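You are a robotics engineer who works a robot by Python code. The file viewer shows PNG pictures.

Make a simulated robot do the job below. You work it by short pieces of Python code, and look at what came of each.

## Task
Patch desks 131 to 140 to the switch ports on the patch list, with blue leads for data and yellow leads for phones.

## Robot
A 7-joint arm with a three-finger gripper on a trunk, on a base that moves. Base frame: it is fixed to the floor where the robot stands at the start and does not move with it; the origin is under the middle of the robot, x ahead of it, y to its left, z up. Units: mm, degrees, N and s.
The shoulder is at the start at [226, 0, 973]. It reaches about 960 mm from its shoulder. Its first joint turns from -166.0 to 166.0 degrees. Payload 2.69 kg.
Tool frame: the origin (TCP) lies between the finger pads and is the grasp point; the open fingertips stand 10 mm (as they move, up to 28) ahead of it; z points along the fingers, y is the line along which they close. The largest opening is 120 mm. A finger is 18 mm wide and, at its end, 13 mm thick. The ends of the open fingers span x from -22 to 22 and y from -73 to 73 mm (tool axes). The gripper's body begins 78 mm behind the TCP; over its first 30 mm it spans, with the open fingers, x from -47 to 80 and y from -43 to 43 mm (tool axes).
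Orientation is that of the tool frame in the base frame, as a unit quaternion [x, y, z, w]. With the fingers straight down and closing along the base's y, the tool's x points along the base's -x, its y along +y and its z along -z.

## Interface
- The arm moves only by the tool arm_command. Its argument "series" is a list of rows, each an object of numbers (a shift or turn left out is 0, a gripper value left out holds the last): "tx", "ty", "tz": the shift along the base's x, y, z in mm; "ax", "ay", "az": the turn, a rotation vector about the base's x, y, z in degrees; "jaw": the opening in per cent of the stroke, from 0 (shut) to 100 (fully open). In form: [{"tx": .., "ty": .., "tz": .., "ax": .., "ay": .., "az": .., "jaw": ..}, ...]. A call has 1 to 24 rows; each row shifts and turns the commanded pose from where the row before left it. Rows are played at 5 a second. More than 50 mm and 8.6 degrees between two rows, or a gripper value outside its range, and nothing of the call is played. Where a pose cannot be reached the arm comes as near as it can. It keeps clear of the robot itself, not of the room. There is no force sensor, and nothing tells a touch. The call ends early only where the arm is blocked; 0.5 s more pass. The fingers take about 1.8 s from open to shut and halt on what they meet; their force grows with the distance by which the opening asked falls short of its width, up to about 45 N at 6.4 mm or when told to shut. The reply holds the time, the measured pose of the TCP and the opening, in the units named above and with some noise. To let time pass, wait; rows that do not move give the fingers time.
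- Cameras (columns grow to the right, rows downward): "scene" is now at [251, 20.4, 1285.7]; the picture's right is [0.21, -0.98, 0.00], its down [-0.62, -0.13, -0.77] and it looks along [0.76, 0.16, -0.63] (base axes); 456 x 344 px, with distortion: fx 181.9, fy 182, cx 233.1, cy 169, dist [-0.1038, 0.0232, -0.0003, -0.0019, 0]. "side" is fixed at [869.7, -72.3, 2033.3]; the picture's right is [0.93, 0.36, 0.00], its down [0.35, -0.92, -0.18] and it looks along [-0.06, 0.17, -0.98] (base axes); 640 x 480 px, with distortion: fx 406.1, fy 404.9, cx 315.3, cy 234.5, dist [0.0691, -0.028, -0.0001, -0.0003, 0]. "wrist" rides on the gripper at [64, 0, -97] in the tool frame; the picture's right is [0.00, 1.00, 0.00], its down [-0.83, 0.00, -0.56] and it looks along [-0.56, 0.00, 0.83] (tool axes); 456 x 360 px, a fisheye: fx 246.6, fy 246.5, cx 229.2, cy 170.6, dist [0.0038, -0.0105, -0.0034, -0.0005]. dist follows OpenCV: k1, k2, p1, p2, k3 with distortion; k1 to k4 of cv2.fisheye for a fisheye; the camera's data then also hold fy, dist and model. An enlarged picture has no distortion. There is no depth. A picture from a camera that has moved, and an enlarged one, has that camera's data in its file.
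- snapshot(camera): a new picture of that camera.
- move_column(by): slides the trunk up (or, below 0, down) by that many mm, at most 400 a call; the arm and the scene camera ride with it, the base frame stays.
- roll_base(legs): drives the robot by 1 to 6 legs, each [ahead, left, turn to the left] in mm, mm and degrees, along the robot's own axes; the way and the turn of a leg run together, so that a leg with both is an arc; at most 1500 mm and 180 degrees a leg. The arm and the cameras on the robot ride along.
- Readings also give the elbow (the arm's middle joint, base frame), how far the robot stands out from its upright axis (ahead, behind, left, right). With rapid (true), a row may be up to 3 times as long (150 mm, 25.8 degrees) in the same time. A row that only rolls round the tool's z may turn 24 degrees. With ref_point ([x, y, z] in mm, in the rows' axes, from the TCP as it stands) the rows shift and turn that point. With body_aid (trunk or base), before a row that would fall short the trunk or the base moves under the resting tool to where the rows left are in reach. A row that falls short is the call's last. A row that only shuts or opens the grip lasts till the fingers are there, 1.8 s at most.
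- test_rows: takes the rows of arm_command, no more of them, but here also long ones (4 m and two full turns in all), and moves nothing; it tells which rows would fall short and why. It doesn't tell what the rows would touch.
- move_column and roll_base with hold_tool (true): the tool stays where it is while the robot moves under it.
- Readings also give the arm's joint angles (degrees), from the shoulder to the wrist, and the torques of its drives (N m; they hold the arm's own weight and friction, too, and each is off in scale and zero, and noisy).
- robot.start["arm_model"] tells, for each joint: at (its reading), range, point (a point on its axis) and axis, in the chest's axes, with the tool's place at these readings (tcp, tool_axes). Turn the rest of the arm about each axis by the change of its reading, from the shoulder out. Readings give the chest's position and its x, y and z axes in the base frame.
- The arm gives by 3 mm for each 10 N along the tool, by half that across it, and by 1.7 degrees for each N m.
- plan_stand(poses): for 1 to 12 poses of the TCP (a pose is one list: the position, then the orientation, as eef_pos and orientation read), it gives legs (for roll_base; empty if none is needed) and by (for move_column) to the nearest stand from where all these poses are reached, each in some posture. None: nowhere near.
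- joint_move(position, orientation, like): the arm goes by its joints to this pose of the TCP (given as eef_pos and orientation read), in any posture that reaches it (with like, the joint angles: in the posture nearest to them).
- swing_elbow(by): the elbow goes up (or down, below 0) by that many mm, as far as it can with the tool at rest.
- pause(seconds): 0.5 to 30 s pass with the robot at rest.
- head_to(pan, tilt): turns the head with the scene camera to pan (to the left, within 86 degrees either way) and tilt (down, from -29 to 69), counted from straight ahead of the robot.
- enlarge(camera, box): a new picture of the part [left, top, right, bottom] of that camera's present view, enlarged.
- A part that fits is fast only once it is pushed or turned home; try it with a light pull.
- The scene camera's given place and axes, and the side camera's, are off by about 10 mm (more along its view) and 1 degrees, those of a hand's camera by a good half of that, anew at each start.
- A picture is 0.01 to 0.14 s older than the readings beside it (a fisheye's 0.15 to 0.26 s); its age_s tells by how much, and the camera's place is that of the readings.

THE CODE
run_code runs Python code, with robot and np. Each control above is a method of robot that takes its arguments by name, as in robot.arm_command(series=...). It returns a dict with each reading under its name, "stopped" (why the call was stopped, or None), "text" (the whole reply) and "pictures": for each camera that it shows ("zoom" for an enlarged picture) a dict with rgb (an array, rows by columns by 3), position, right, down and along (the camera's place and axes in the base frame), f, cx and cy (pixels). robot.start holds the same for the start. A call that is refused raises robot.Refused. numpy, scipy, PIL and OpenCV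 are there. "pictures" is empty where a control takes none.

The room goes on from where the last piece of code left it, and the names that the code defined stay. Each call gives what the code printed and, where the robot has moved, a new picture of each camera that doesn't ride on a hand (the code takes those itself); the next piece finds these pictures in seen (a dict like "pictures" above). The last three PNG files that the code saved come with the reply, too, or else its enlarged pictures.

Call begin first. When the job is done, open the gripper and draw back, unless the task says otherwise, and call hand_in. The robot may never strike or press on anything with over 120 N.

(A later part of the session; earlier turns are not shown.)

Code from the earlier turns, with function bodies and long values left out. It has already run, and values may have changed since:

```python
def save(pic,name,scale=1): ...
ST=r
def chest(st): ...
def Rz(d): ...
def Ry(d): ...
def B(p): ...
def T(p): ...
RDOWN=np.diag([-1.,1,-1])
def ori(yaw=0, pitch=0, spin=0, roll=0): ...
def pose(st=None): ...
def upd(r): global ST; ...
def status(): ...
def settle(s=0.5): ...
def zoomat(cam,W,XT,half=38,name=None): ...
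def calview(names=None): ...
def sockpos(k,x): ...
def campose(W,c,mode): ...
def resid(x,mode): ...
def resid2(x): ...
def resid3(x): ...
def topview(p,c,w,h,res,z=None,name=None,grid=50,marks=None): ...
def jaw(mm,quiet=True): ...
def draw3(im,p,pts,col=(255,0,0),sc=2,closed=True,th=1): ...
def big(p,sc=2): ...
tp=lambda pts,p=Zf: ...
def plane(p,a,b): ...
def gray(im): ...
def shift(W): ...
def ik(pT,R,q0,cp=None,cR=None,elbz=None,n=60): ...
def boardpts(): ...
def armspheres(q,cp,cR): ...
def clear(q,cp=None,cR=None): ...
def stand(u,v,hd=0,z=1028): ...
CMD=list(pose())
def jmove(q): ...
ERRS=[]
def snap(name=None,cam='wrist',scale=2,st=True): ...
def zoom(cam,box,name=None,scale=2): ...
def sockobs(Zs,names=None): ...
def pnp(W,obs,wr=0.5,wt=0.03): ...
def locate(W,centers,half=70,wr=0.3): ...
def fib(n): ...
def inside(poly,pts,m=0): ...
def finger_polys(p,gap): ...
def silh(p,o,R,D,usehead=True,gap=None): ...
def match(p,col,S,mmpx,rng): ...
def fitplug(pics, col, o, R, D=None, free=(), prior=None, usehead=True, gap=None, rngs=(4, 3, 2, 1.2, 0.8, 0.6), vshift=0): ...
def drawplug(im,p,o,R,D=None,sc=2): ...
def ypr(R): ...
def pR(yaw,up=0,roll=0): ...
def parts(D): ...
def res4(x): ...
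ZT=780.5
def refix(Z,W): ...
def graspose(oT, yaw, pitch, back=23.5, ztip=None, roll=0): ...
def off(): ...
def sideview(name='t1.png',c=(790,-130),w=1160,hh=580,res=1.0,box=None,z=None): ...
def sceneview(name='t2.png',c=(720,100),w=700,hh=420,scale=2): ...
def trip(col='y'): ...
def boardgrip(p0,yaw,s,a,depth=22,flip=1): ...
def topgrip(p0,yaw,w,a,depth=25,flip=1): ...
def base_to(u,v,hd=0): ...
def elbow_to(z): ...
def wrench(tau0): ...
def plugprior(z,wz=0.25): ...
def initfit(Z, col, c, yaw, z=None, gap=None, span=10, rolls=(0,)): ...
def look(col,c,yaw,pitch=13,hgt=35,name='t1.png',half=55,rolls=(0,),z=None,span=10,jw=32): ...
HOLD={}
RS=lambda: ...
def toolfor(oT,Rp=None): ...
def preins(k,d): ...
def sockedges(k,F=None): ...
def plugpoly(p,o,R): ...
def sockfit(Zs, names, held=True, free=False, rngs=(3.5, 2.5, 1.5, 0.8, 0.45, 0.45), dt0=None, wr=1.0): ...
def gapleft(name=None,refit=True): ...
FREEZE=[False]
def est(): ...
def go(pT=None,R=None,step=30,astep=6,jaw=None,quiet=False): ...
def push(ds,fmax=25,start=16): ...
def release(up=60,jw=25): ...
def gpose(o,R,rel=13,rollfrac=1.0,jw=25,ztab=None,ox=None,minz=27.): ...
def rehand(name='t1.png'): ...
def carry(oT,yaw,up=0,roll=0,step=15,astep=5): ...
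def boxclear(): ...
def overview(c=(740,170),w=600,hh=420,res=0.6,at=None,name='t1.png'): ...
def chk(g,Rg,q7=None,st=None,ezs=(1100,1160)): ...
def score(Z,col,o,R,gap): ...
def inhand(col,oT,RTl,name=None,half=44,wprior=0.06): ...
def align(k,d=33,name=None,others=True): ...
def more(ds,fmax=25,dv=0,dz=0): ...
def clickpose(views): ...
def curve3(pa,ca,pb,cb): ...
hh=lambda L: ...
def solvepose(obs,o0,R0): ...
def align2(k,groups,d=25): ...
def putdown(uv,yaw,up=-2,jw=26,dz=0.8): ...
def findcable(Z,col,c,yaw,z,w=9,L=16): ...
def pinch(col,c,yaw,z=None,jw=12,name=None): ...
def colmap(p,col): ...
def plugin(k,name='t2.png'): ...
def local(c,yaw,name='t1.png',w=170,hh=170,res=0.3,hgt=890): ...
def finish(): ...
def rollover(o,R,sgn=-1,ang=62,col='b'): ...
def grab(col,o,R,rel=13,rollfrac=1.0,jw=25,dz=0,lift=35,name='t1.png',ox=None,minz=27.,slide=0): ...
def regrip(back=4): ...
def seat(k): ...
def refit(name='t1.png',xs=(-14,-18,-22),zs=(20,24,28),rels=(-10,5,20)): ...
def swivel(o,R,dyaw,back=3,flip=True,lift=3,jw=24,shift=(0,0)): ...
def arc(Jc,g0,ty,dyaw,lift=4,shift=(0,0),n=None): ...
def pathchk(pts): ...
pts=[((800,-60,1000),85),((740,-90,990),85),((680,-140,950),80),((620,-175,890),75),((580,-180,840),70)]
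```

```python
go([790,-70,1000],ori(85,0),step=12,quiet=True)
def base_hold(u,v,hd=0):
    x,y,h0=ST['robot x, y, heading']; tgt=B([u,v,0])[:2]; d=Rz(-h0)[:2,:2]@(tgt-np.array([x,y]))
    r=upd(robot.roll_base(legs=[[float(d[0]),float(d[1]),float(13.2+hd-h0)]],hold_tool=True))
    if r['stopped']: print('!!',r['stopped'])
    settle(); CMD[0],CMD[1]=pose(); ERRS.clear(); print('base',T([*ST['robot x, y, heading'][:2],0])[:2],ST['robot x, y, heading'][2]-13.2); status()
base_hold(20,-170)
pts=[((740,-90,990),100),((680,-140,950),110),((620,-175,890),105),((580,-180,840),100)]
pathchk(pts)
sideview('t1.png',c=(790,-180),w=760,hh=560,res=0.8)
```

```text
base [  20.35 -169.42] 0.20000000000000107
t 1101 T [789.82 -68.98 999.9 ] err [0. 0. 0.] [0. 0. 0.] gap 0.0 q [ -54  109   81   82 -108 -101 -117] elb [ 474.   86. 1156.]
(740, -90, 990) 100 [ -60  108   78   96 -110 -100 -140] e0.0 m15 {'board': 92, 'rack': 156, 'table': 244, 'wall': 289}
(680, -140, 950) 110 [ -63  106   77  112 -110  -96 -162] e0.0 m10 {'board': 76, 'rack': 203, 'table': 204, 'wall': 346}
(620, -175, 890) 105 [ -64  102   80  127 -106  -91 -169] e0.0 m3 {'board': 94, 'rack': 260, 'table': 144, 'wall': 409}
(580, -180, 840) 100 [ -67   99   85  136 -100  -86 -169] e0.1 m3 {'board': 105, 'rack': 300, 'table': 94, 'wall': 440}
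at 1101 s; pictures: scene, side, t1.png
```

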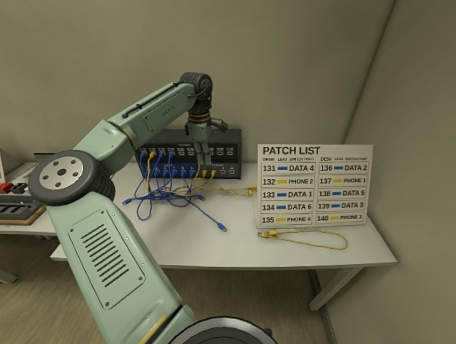

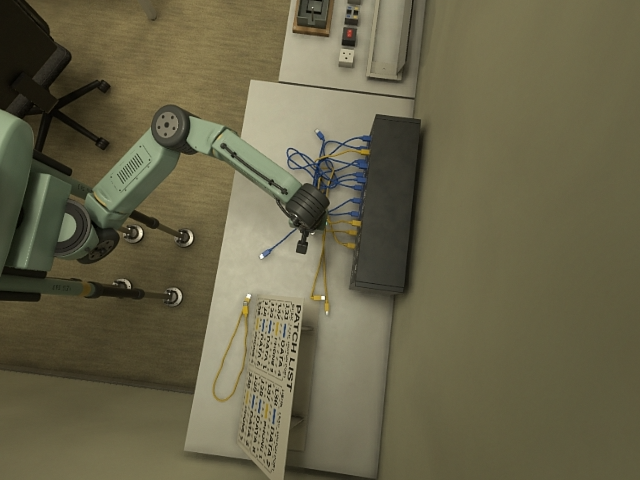

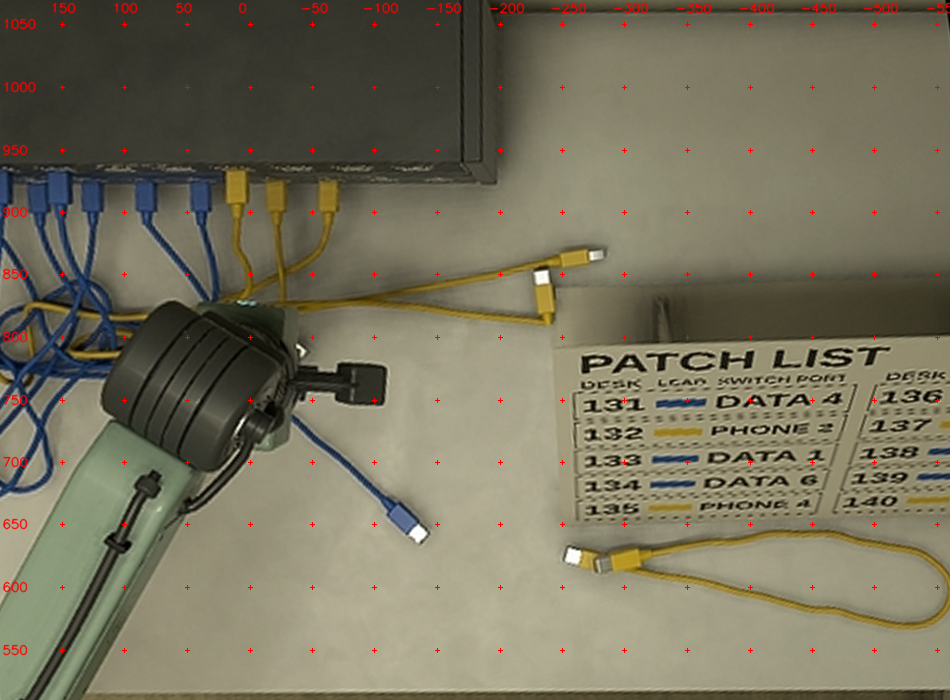

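```python
go([760,-10,995],ori(100,0),step=12,quiet=True)
go([690,-40,990],ori(110,0),step=12,quiet=True)
print(ST['finger_gap'])
sideview('t1.png',c=(790,-130),w=560,hh=480,res=0.7)
go([630,-110,950],ori(108,0),step=12,quiet=True)
sideview('t2.png',c=(750,-130),w=560,hh=480,res=0.7); status()
```

```text
0.0
t 1107 T [ 628.78 -108.76  951.5 ] err [-1.22  1.24  1.5 ] [-0.08 -0.08  0.23] gap 0.0 q [ -74  110   76  121 -114  -91 -158] elb [ 373.  144. 1162.]
at 1107 s; pictures: scene, side, t1.png, t2.png
```

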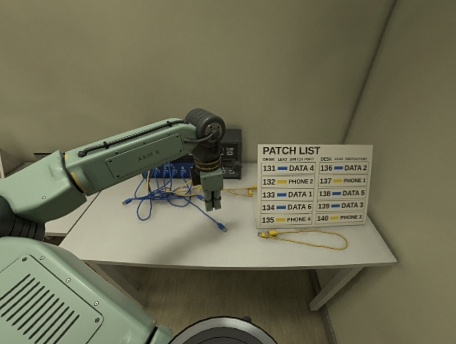

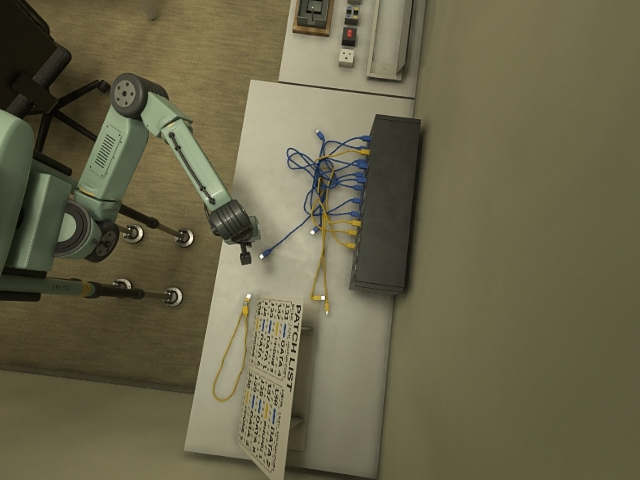

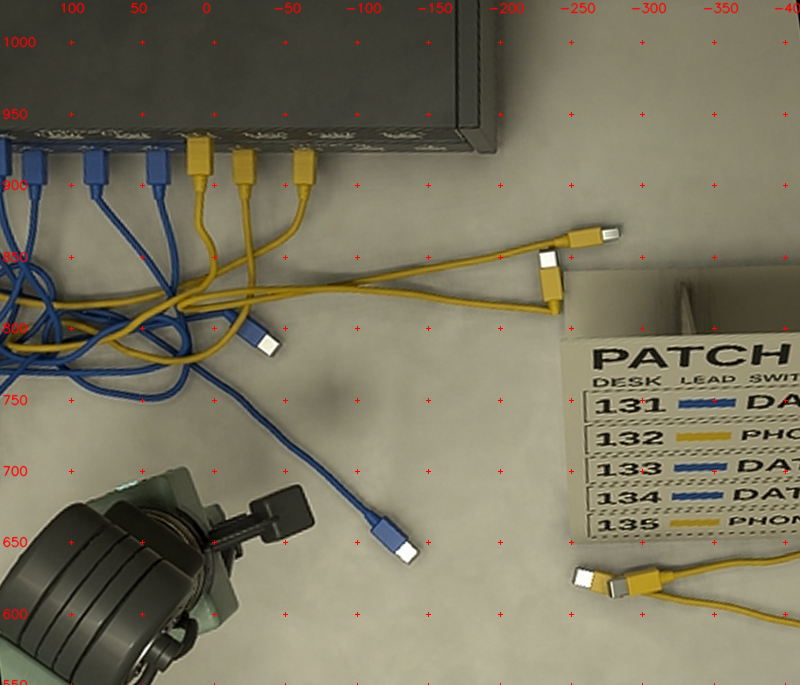

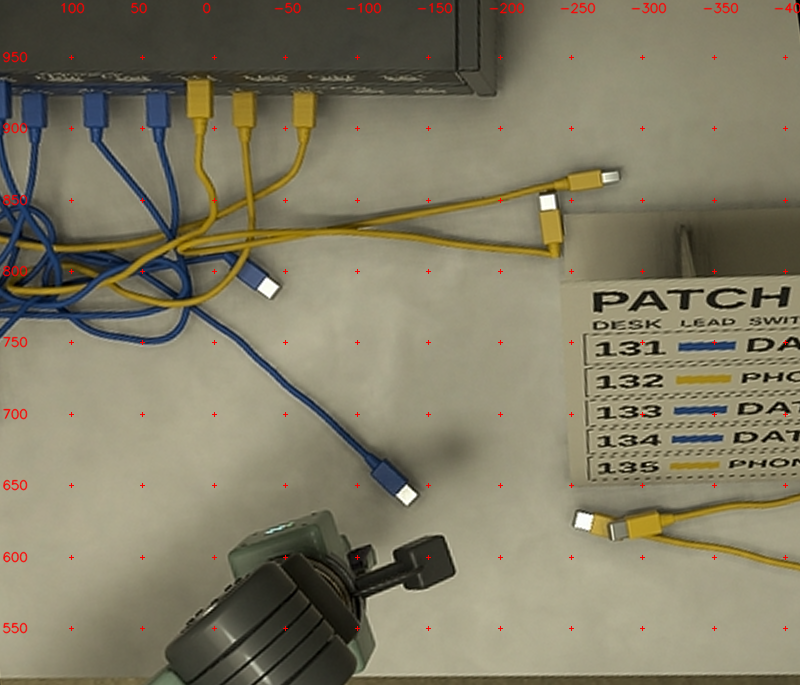

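```python
go([700,-90,1000],ori(30,0),quiet=True)
overview(c=(800,-110),w=460,hh=260,res=0.42,at=[810,-100,1010],name='t1.png')
go([700,0,1050],jaw=30,quiet=True)
S=snap(cam='scene'); Z=zoomat('scene',S,[825,-100,800],60); save(Z,'t2.png',2)
```

```text
at 1114 s; pictures: scene, side, t1.png, t2.png
```

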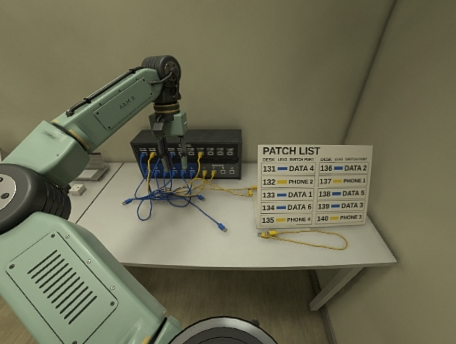

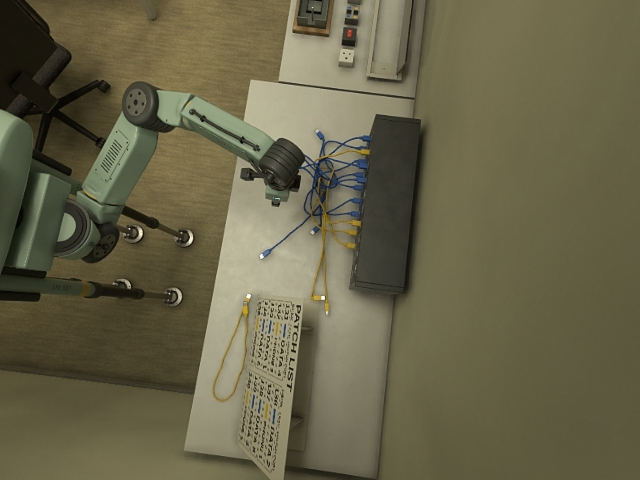

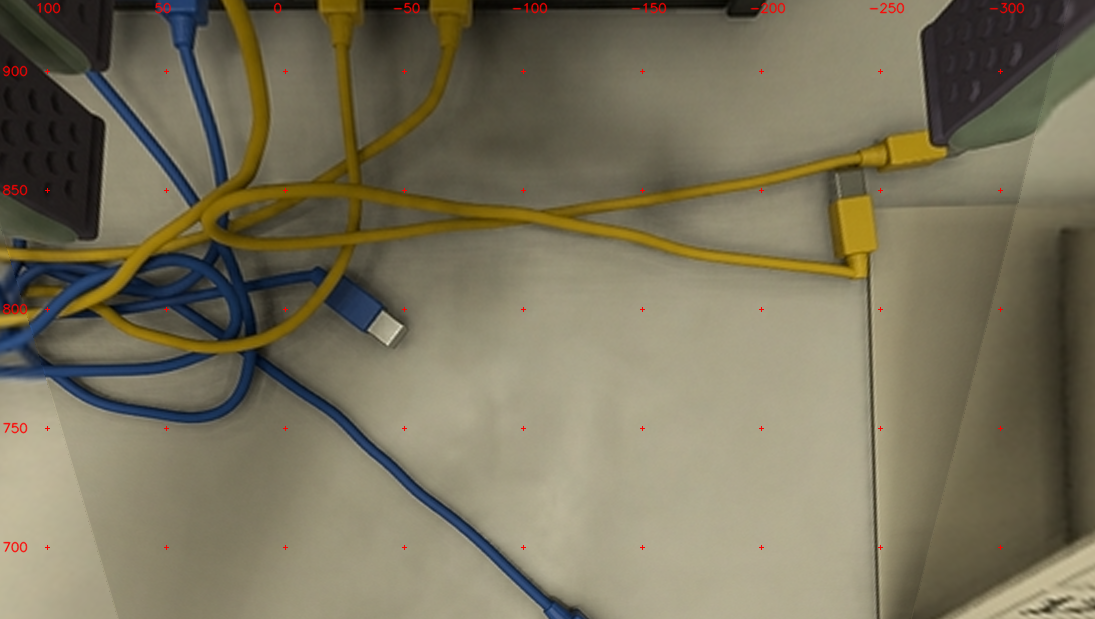

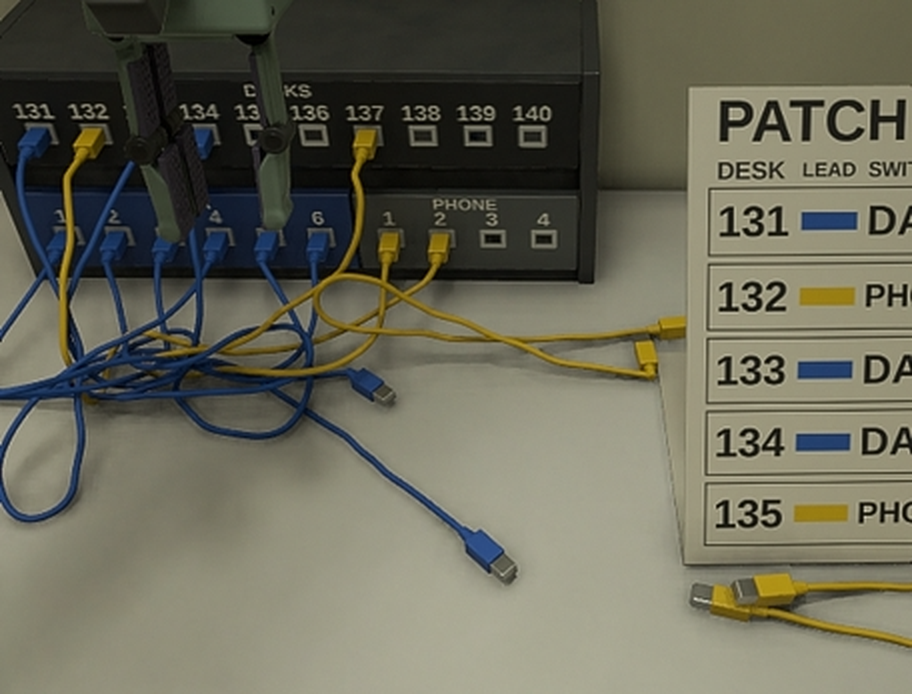

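```python
go([760,-60,1000],ori(-45,0),quiet=True); go([832,-112,900],ori(-92,0),jaw=50/1.2,quiet=True); print(clear(ST['joint angles'])); status()
W=snap('t1.png')
S=snap(cam='scene'); ZS=zoomat('scene',S,[835,-110,810],45); save(ZS,'t2.png',2)
```

```text
{'board': 97, 'rack': 48, 'table': 155, 'wall': 197}
t 1118 T [ 830.15 -112.03  901.  ] err [-1.85 -0.03  1.  ] [-0.12  0.34 -0.17] gap 49.8 q [-46  98  84  80 -97 -98  57] elb [ 517.   65. 1088.]
at 1118 s; pictures: scene, side, t1.png, t2.png
```

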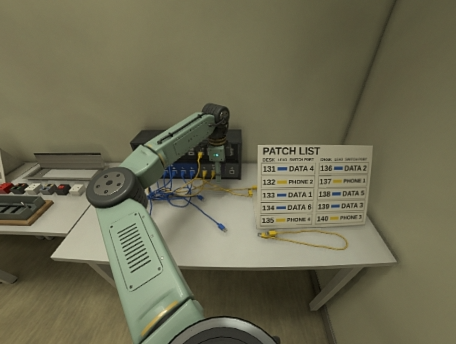

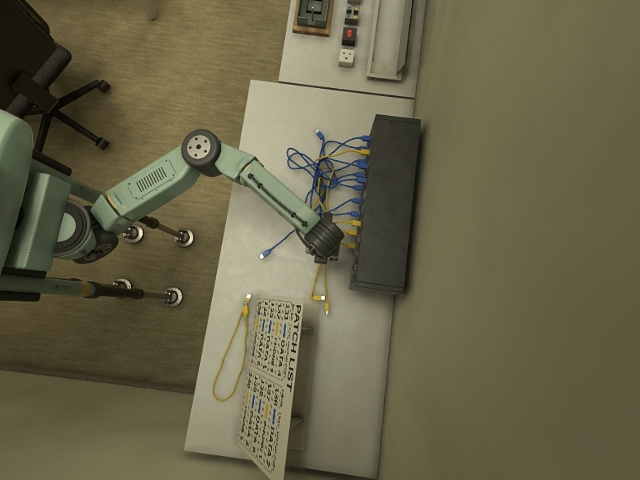

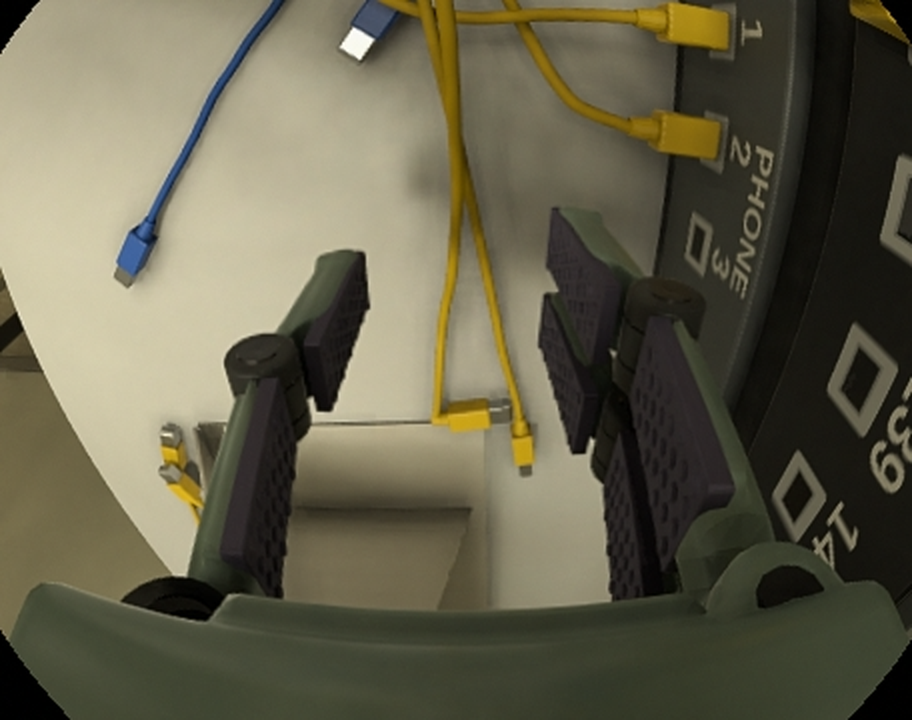

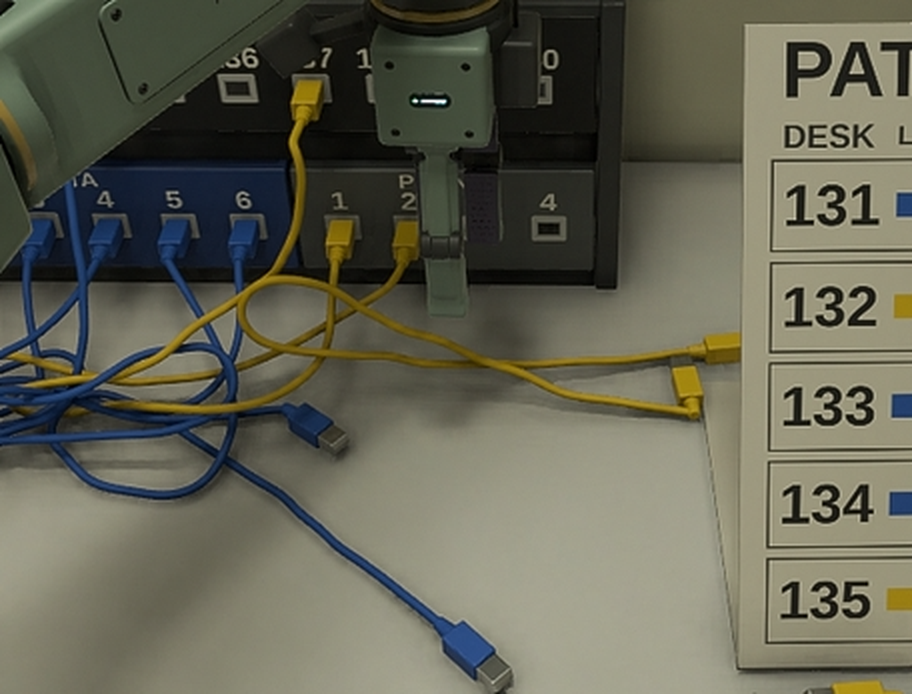

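```python
go([832,-98,870],ori(-92,0),jaw=30/1.2,quiet=True); FREEZE[0]=True
go(np.array([832,-98,810.5])-off(),step=10,quiet=True); print(jaw(0))
W=snap('t1.png')
go([828,-98,845],step=8,quiet=True); FREEZE[0]=False; print(ST['finger_gap'])
S=snap(cam='scene'); ZS=zoomat('scene',S,[835,-110,810],45); save(ZS,'t2.png',2)
```

```text
3.2
3.2
at 1125 s; pictures: scene, side, t1.png, t2.png
```

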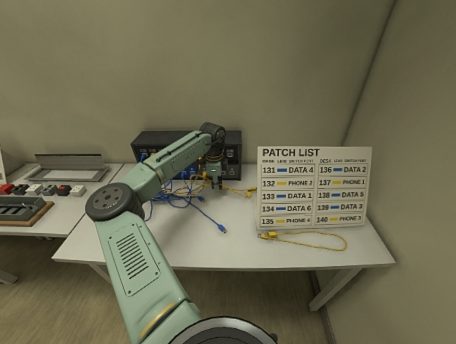

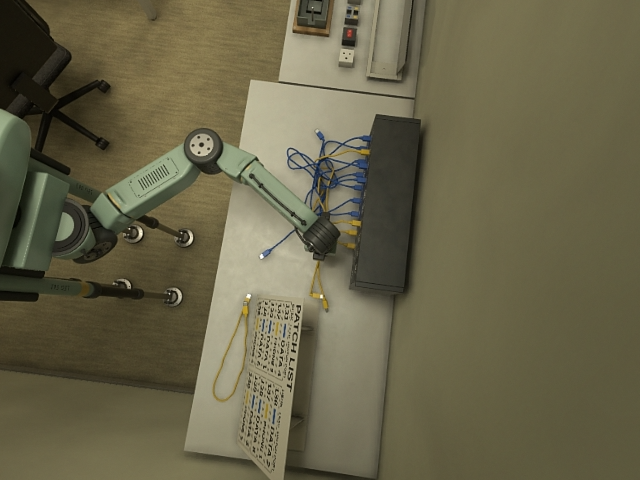

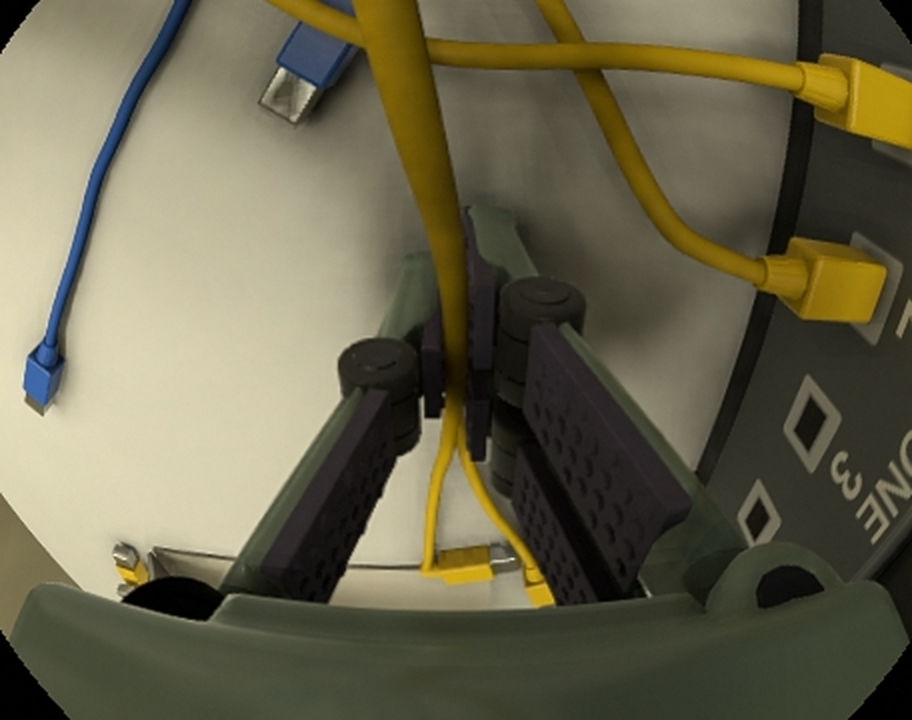

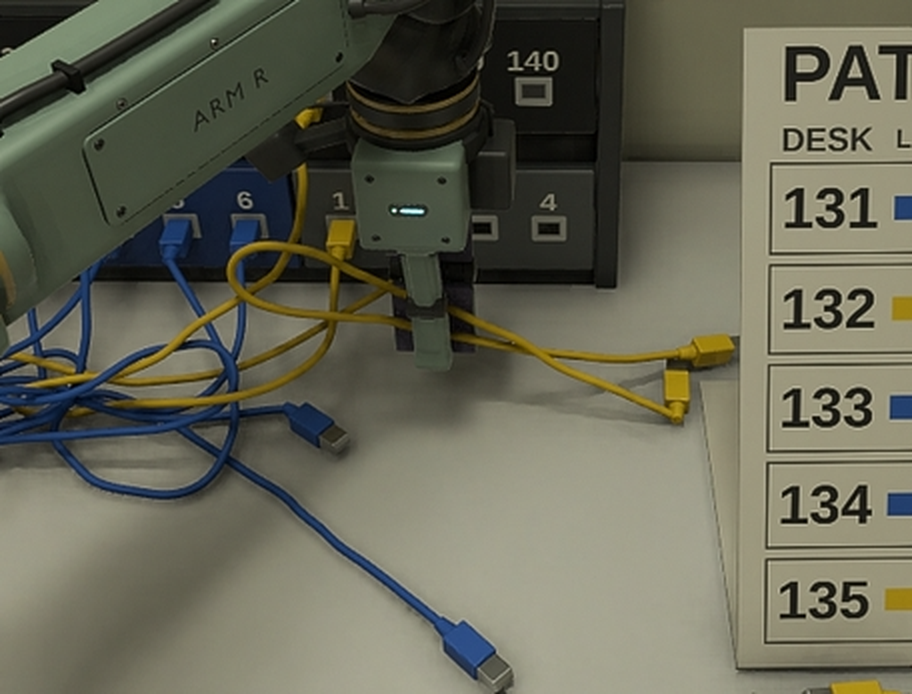

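```python
pts=[((800,-65,855),-72),((750,-85,855),-45),((700,-130,850),-20),((680,-165,840),-3)]
pathchk(pts)
for p,yw in pts:
    go(p,ori(yw,0),step=10,astep=4,quiet=True); print(ST['finger_gap'],clear(ST['joint angles']))
W=snap('t1.png')
S=snap(cam='scene'); ZS=zoomat('scene',S,[720,-150,810],70); save(ZS,'t2.png',2)
```

```text
(800, -65, 855) -72 [-55  93  85  89 -93 -95  38] e0.0 m20 {'board': 141, 'rack': 80, 'table': 109, 'wall': 229}
(750, -85, 855) -45 [-60  93  85 101 -94 -95   3] e0.1 m20 {'board': 121, 'rack': 130, 'table': 109, 'wall': 279}
(700, -130, 850) -20 [-61  92  85 113 -94 -94 -32] e0.0 m21 {'board': 81, 'rack': 180, 'table': 104, 'wall': 329}
(680, -165, 840) -3 [-59  92  85 117 -94 -93 -56] e0.0 m22 {'board': 53, 'rack': 200, 'table': 94, 'wall': 349}
3.2 {'board': 139, 'rack': 82, 'table': 111, 'wall': 232}
3.2 {'board': 120, 'rack': 132, 'table': 110, 'wall': 280}
3.2 {'board': 81, 'rack': 182, 'table': 106, 'wall': 331}
3.2 {'board': 53, 'rack': 203, 'table': 96, 'wall': 352}
at 1132 s; pictures: scene, side, t1.png, t2.png
```

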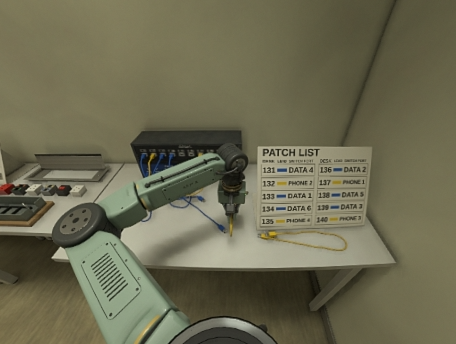

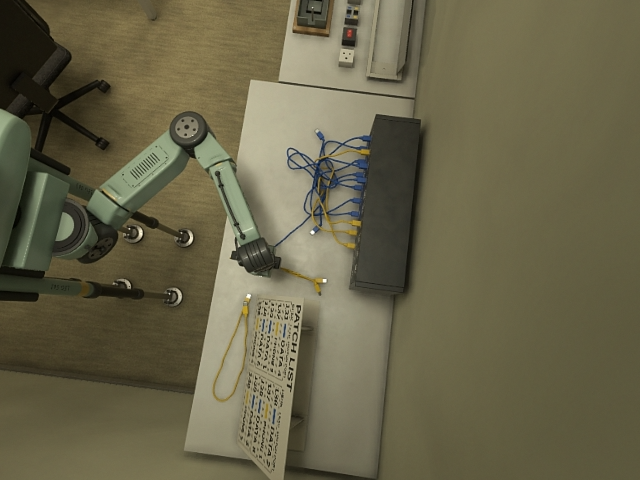

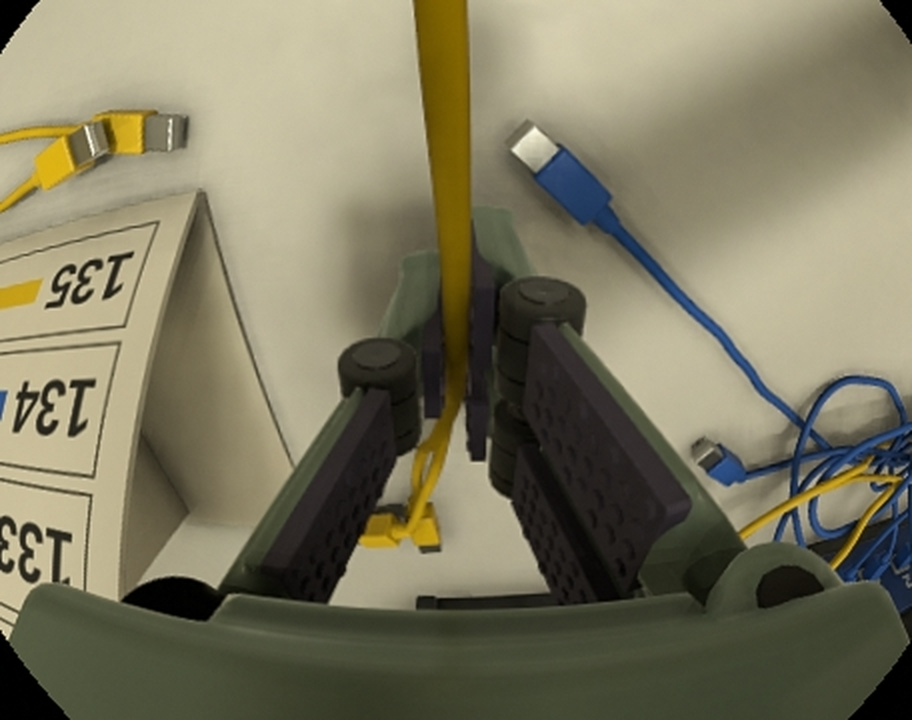

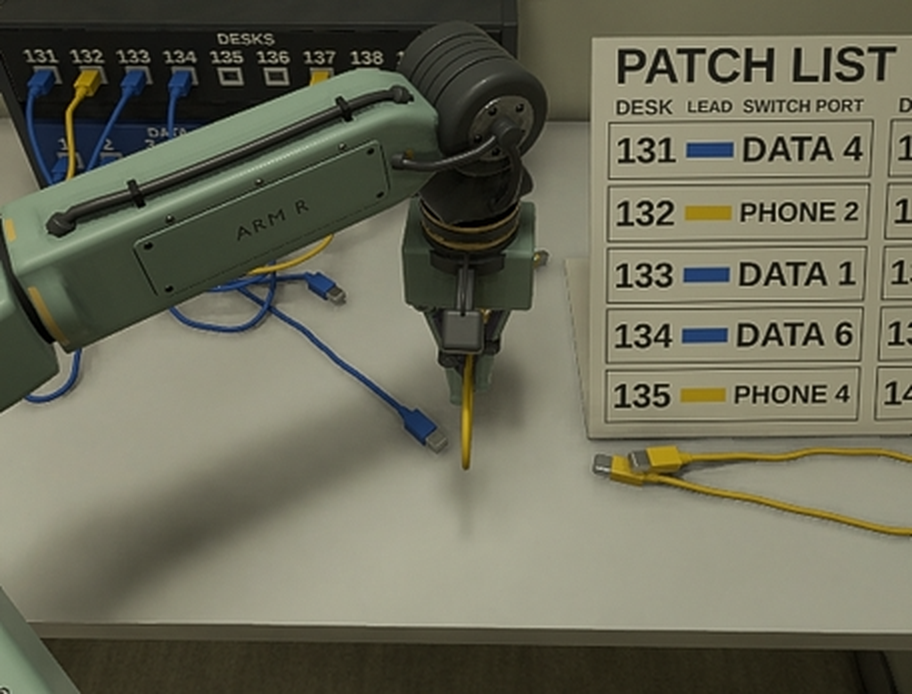

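```python
go([662,-165,825],ori(6,0),step=8,quiet=True); FREEZE[0]=True
go([660,-165,811],step=6,quiet=True); jaw(14)
go([660,-167,822],step=6,quiet=True); go([660,-190,822],step=6,quiet=True); print(clear(ST['joint angles']))
go([660,-188,880],step=12,quiet=True); FREEZE[0]=False
go([690,-130,960],ori(0,0),quiet=True); elbow_to(1140)
overview(c=(700,-150),w=360,hh=400,res=0.45,at=[740,-110,1010],name='t1.png'); print(clear(ST['joint angles']))
```

```text
{'board': 37, 'rack': 221, 'table': 78, 'wall': 371}
{'board': 113, 'rack': 157, 'table': 267, 'wall': 258}
at 1143 s; pictures: scene, side, t1.png
```

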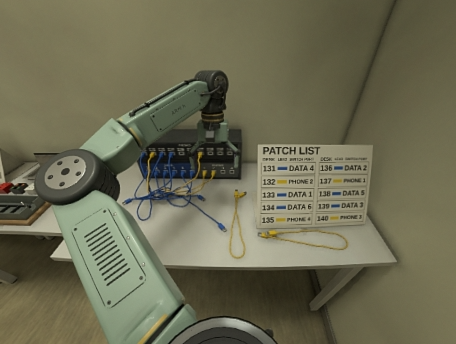

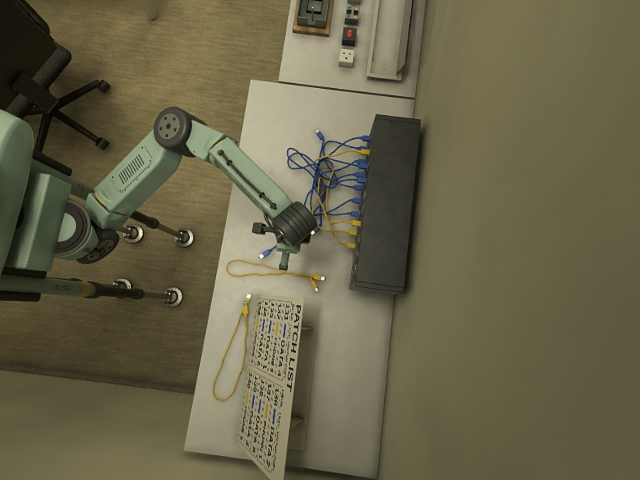

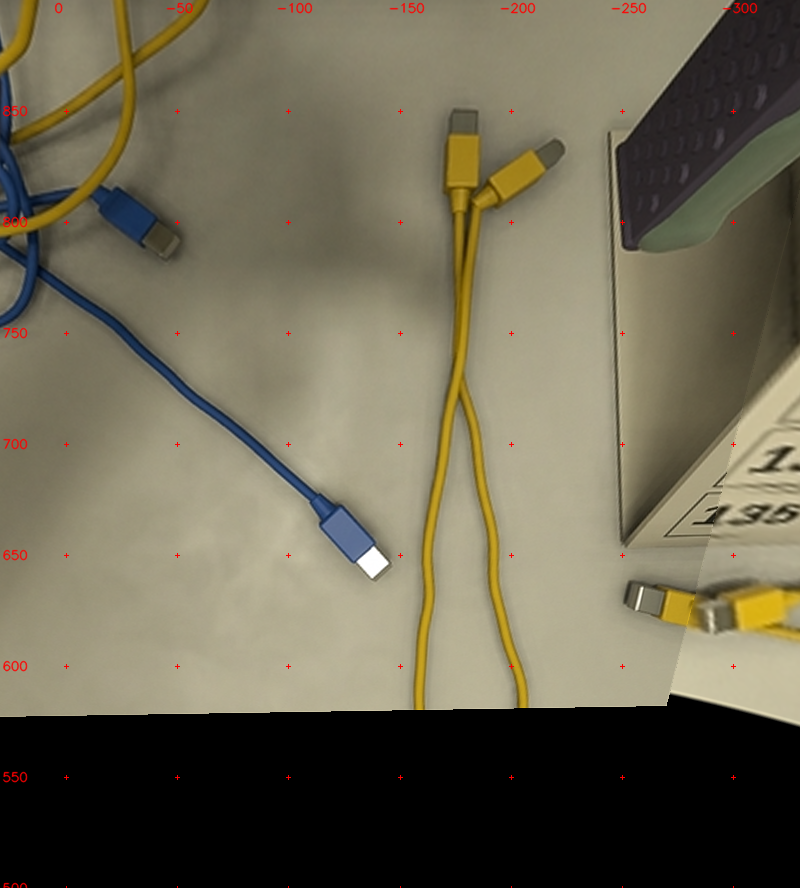

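```python
go([700,-100,980],ori(-70,0),jaw=32/1.2,quiet=True)
o,R=look('b',(657,-125),-130,pitch=8,name='t2.png')
grab('b',o,R,rel=5,minz=22,lift=25,ox=-16)
```

```text
t 1148 T [ 664.42 -114.44  846.7 ] err [-2.37 -1.11  0.11] [-0.    0.19 -0.1 ] gap 31.9 q [ -67   90   82  115 -101  -96   81] elb [ 417.  150. 1034.]
plug [ 651.3  -135.27  784.36] [-137.41   -1.54    1.69] (145, 0.062)
low -2.4 grip [-16.    0.6  24.8]
down force [ 0.2 -0.2 -2.3] gap 14.6
inhand [-17.4    0.74  25.99] score [np.float64(0.7), np.float64(0.7), np.float64(0.69), np.float64(0.69), np.float64(0.69)] (120, 0.068) gap 14.6
rel [ 0.82  3.62 -0.63]
at 1154 s; pictures: scene, side, t2.png, t1.png
```

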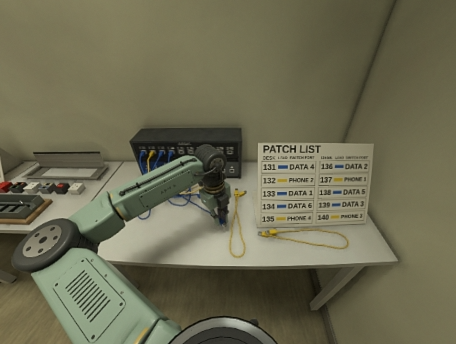

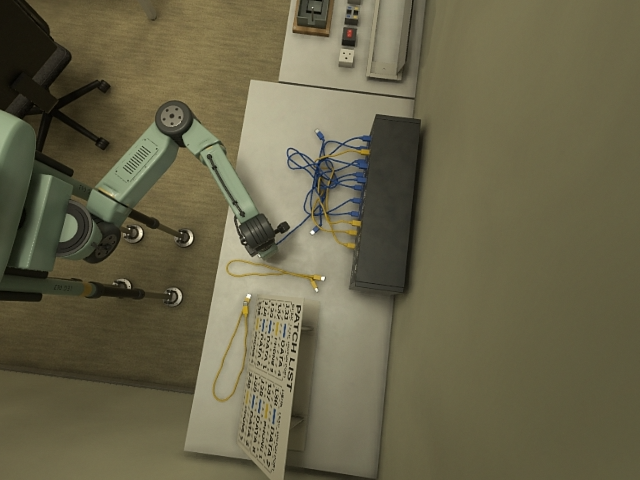

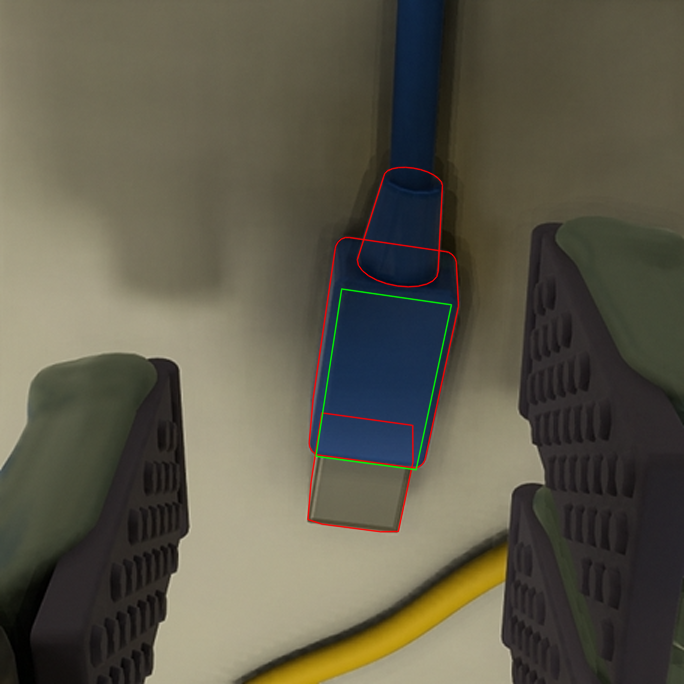

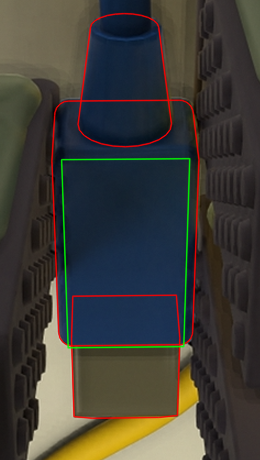

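```python
for a in (-155,-170,-186):
    c=np.array([790,25])+212*np.array([np.cos(np.radians(a)),np.sin(np.radians(a))]); carry([*c,805],a,step=12)
putdown(c,-190); print(c); status()
go(T(CMD[0])+[40,-40,70],ori(-90,0),quiet=True)
go([700,-130,940],ori(-5,0),quiet=True); elbow_to(1140)
overview(c=(700,-80),w=400,hh=360,res=0.45,at=[720,-80,1010],name='t1.png')
```

```text
[579.16  47.16]
t 1162 T [597.88  44.14 853.6 ] err [-0.92 -2.09  1.43] [-0.11  0.03  0.06] gap 25.6 q [ -90   92   79  120  -98 -100  161] elb [ 277.  191. 1031.]
at 1171 s; pictures: scene, side, t1.png
```

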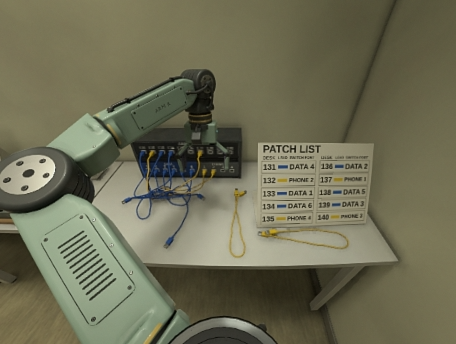

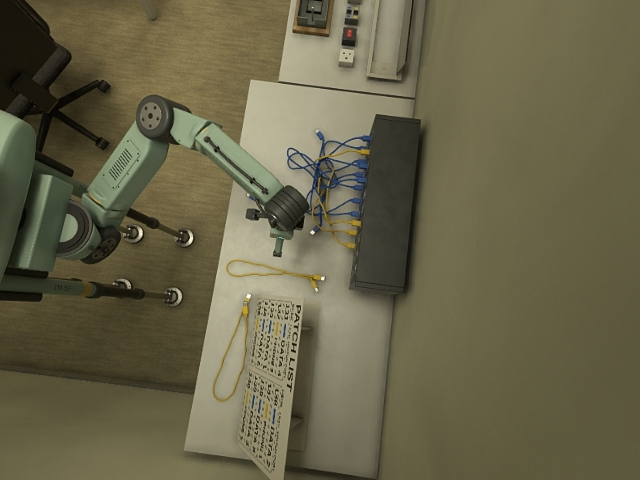

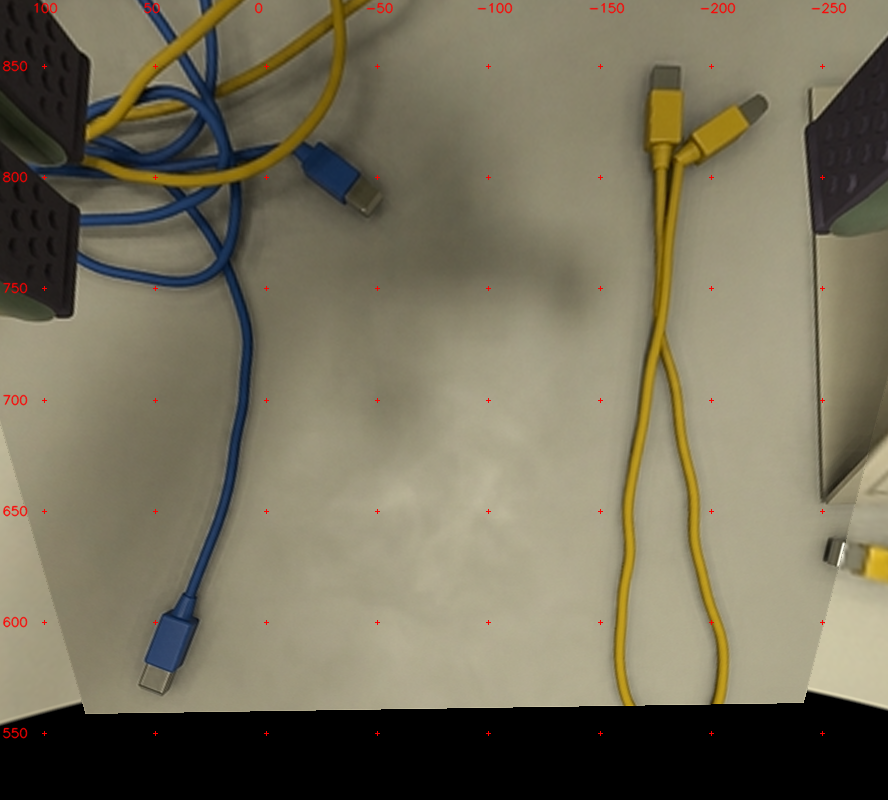

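```python
go([680,-160,900],ori(-10,0),jaw=40/1.2,quiet=True)
g,y=pinch('y',(676,-165.5),-10,name='t2.png')
go(g+[0,0,30],step=10,quiet=True); go(g+[-5,10,70],step=12,quiet=True); print(ST['finger_gap'])
go([660,-120,865],ori(18,0),step=10,quiet=True); go([652,-118,812],ori(15,0),step=12,quiet=True); print(ST['finger_gap']); jaw(14)
go([652,-118,880],step=15,quiet=True)
overview(c=(700,-120),w=400,hh=360,res=0.45,at=[740,-110,1010],name='t1.png')
```

```text
cable [ 675.62 -167.67  783.5 ] -10.0
gap 3.2
4.1
3.1
at 1187 s; pictures: scene, side, t2.png, t1.png
```

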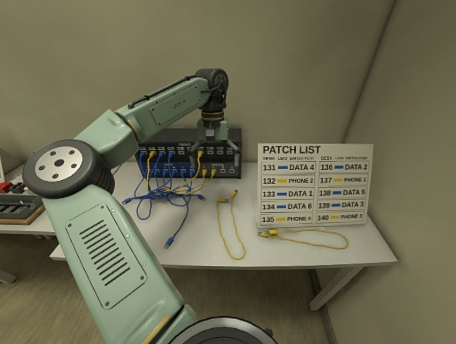

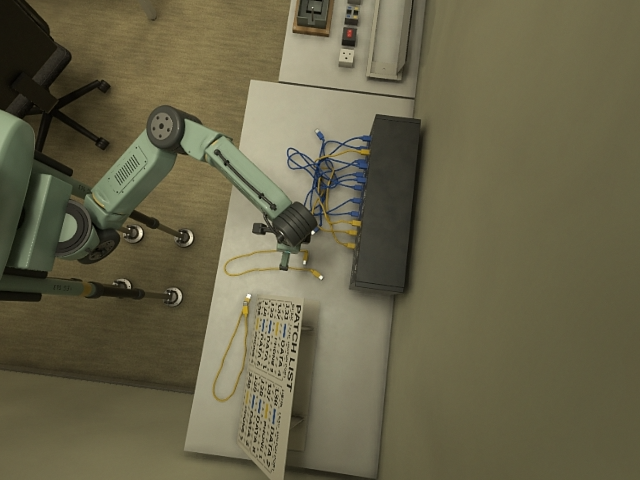

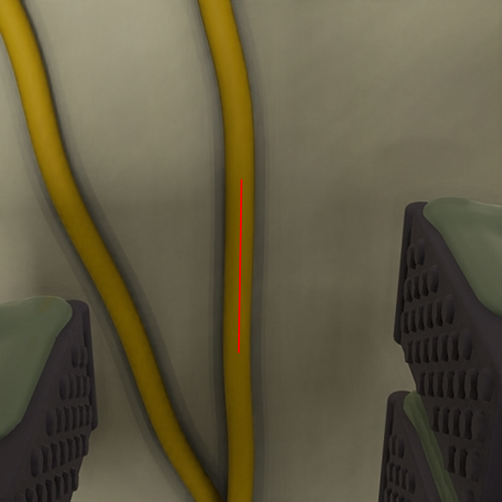

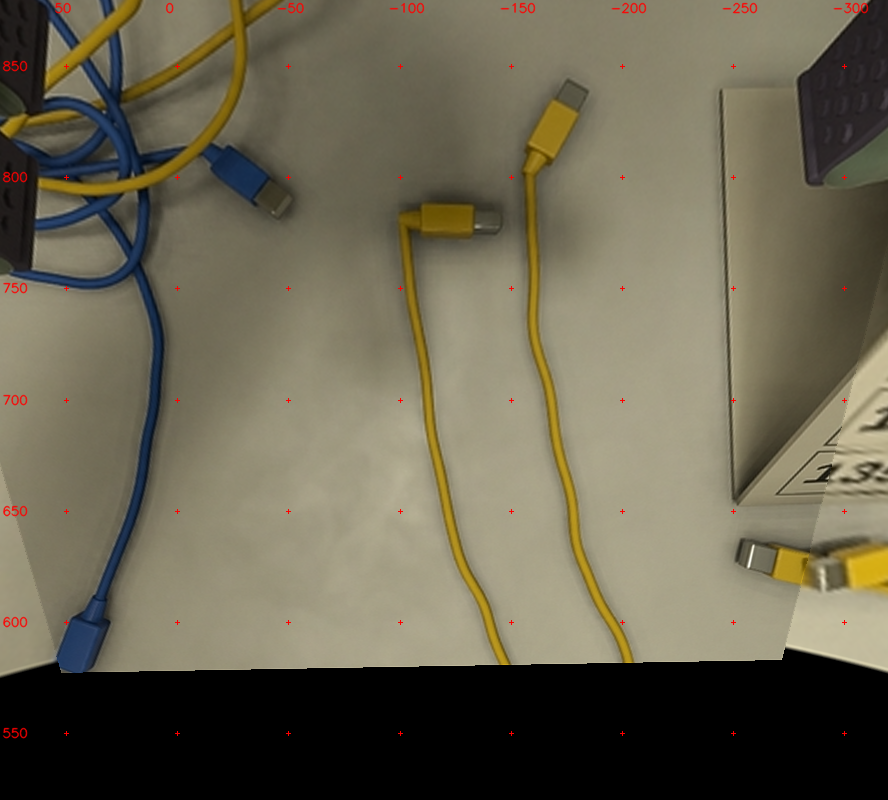

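```python
go([780,-140,960],ori(-20,8),jaw=32/1.2,quiet=True)
g,Rg=graspose(np.r_[823,-170,ZT+6]+Rz(-32)@[11.8,0,0],-32,13); chk(g,Rg,-10,None,ezs=(1130,))
HOLD.update(col='y',o=np.array([-24.,0.6,29]),R=RDOWN.T@Ry(14)); g2,R2=preins('P4',0); chk(g2,R2,-40,None,ezs=(1130,)); g2,R2=preins('P4',70); chk(g2+[0,0,45],R2,-40,None,ezs=(1130,))
o,R=look('y',(823,-170),-32,pitch=13,name='t2.png'); print(clear(ST['joint angles']))
```

```text
None 1130 [ -52  108  103  100 -103  -62  -13] err 0.0 margin 16 {'board': 66, 'rack': 87, 'table': 65, 'wall': 237}
None 1130 [ -39  108  105   79 -102  -69  -39] err 0.0 margin 16 {'board': 59, 'rack': -1, 'table': 101, 'wall': 149}
None 1130 [-49 107  91  96 -96 -78 -47] err 0.0 margin 17 {'board': 45, 'rack': 69, 'table': 146, 'wall': 219}
t 1189 T [ 808.19 -162.75  848.  ] err [ 0.31 -2.2  -0.03] [ 0.08 -0.2   0.16] gap 32.0 q [-54  96  88 100 -92 -79 -15] elb [ 488.  102. 1066.]
plug [ 833.   -176.19  784.43] [-29.38  -0.27  -0.12] (138, 0.034)
{'board': 59, 'rack': 87, 'table': 100, 'wall': 237}
at 1190 s; pictures: scene, side, t2.png
```

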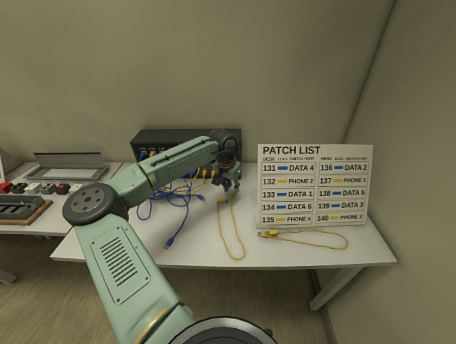

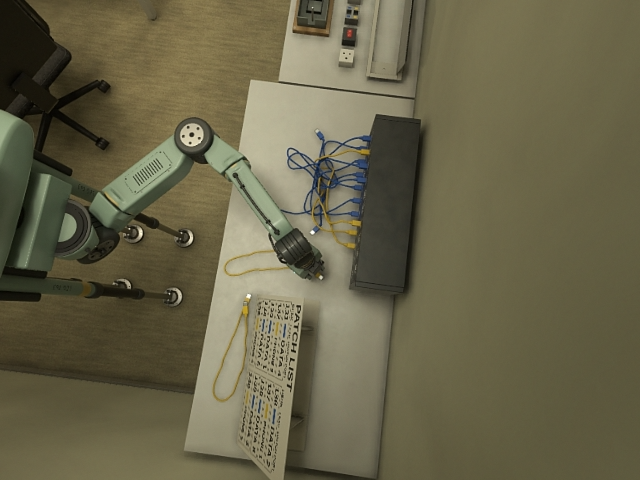

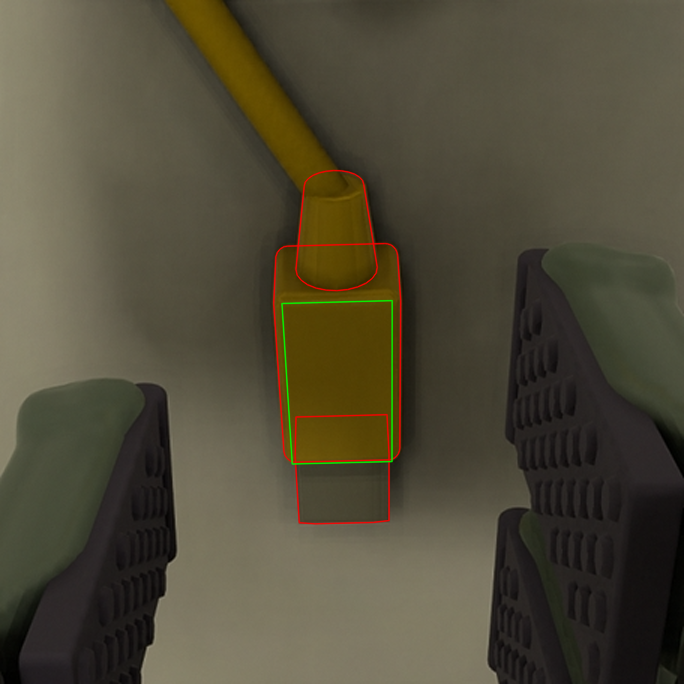

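```python
grab('y',o,R,rel=14,rollfrac=0,lift=30)
carry([855,-159,865],0,step=10); print(clear(ST['joint angles']), boxclear())
```

```text
low -2.2 grip [-22.53   0.6   33.3 ]
down force [ 0.2 -0.7 -2.5] gap 14.8
inhand [-23.74   0.6   35.09] score [np.float64(0.72), np.float64(0.72), np.float64(0.72), np.float64(0.72), np.float64(0.72)] (118, 0.057) gap 14.8
rel [-0.32 13.85 -0.46]
{'board': 43, 'rack': 77, 'table': 145, 'wall': 227} (np.float64(-5.3), np.float64(-3.4))
at 1197 s; pictures: scene, side, t1.png
```

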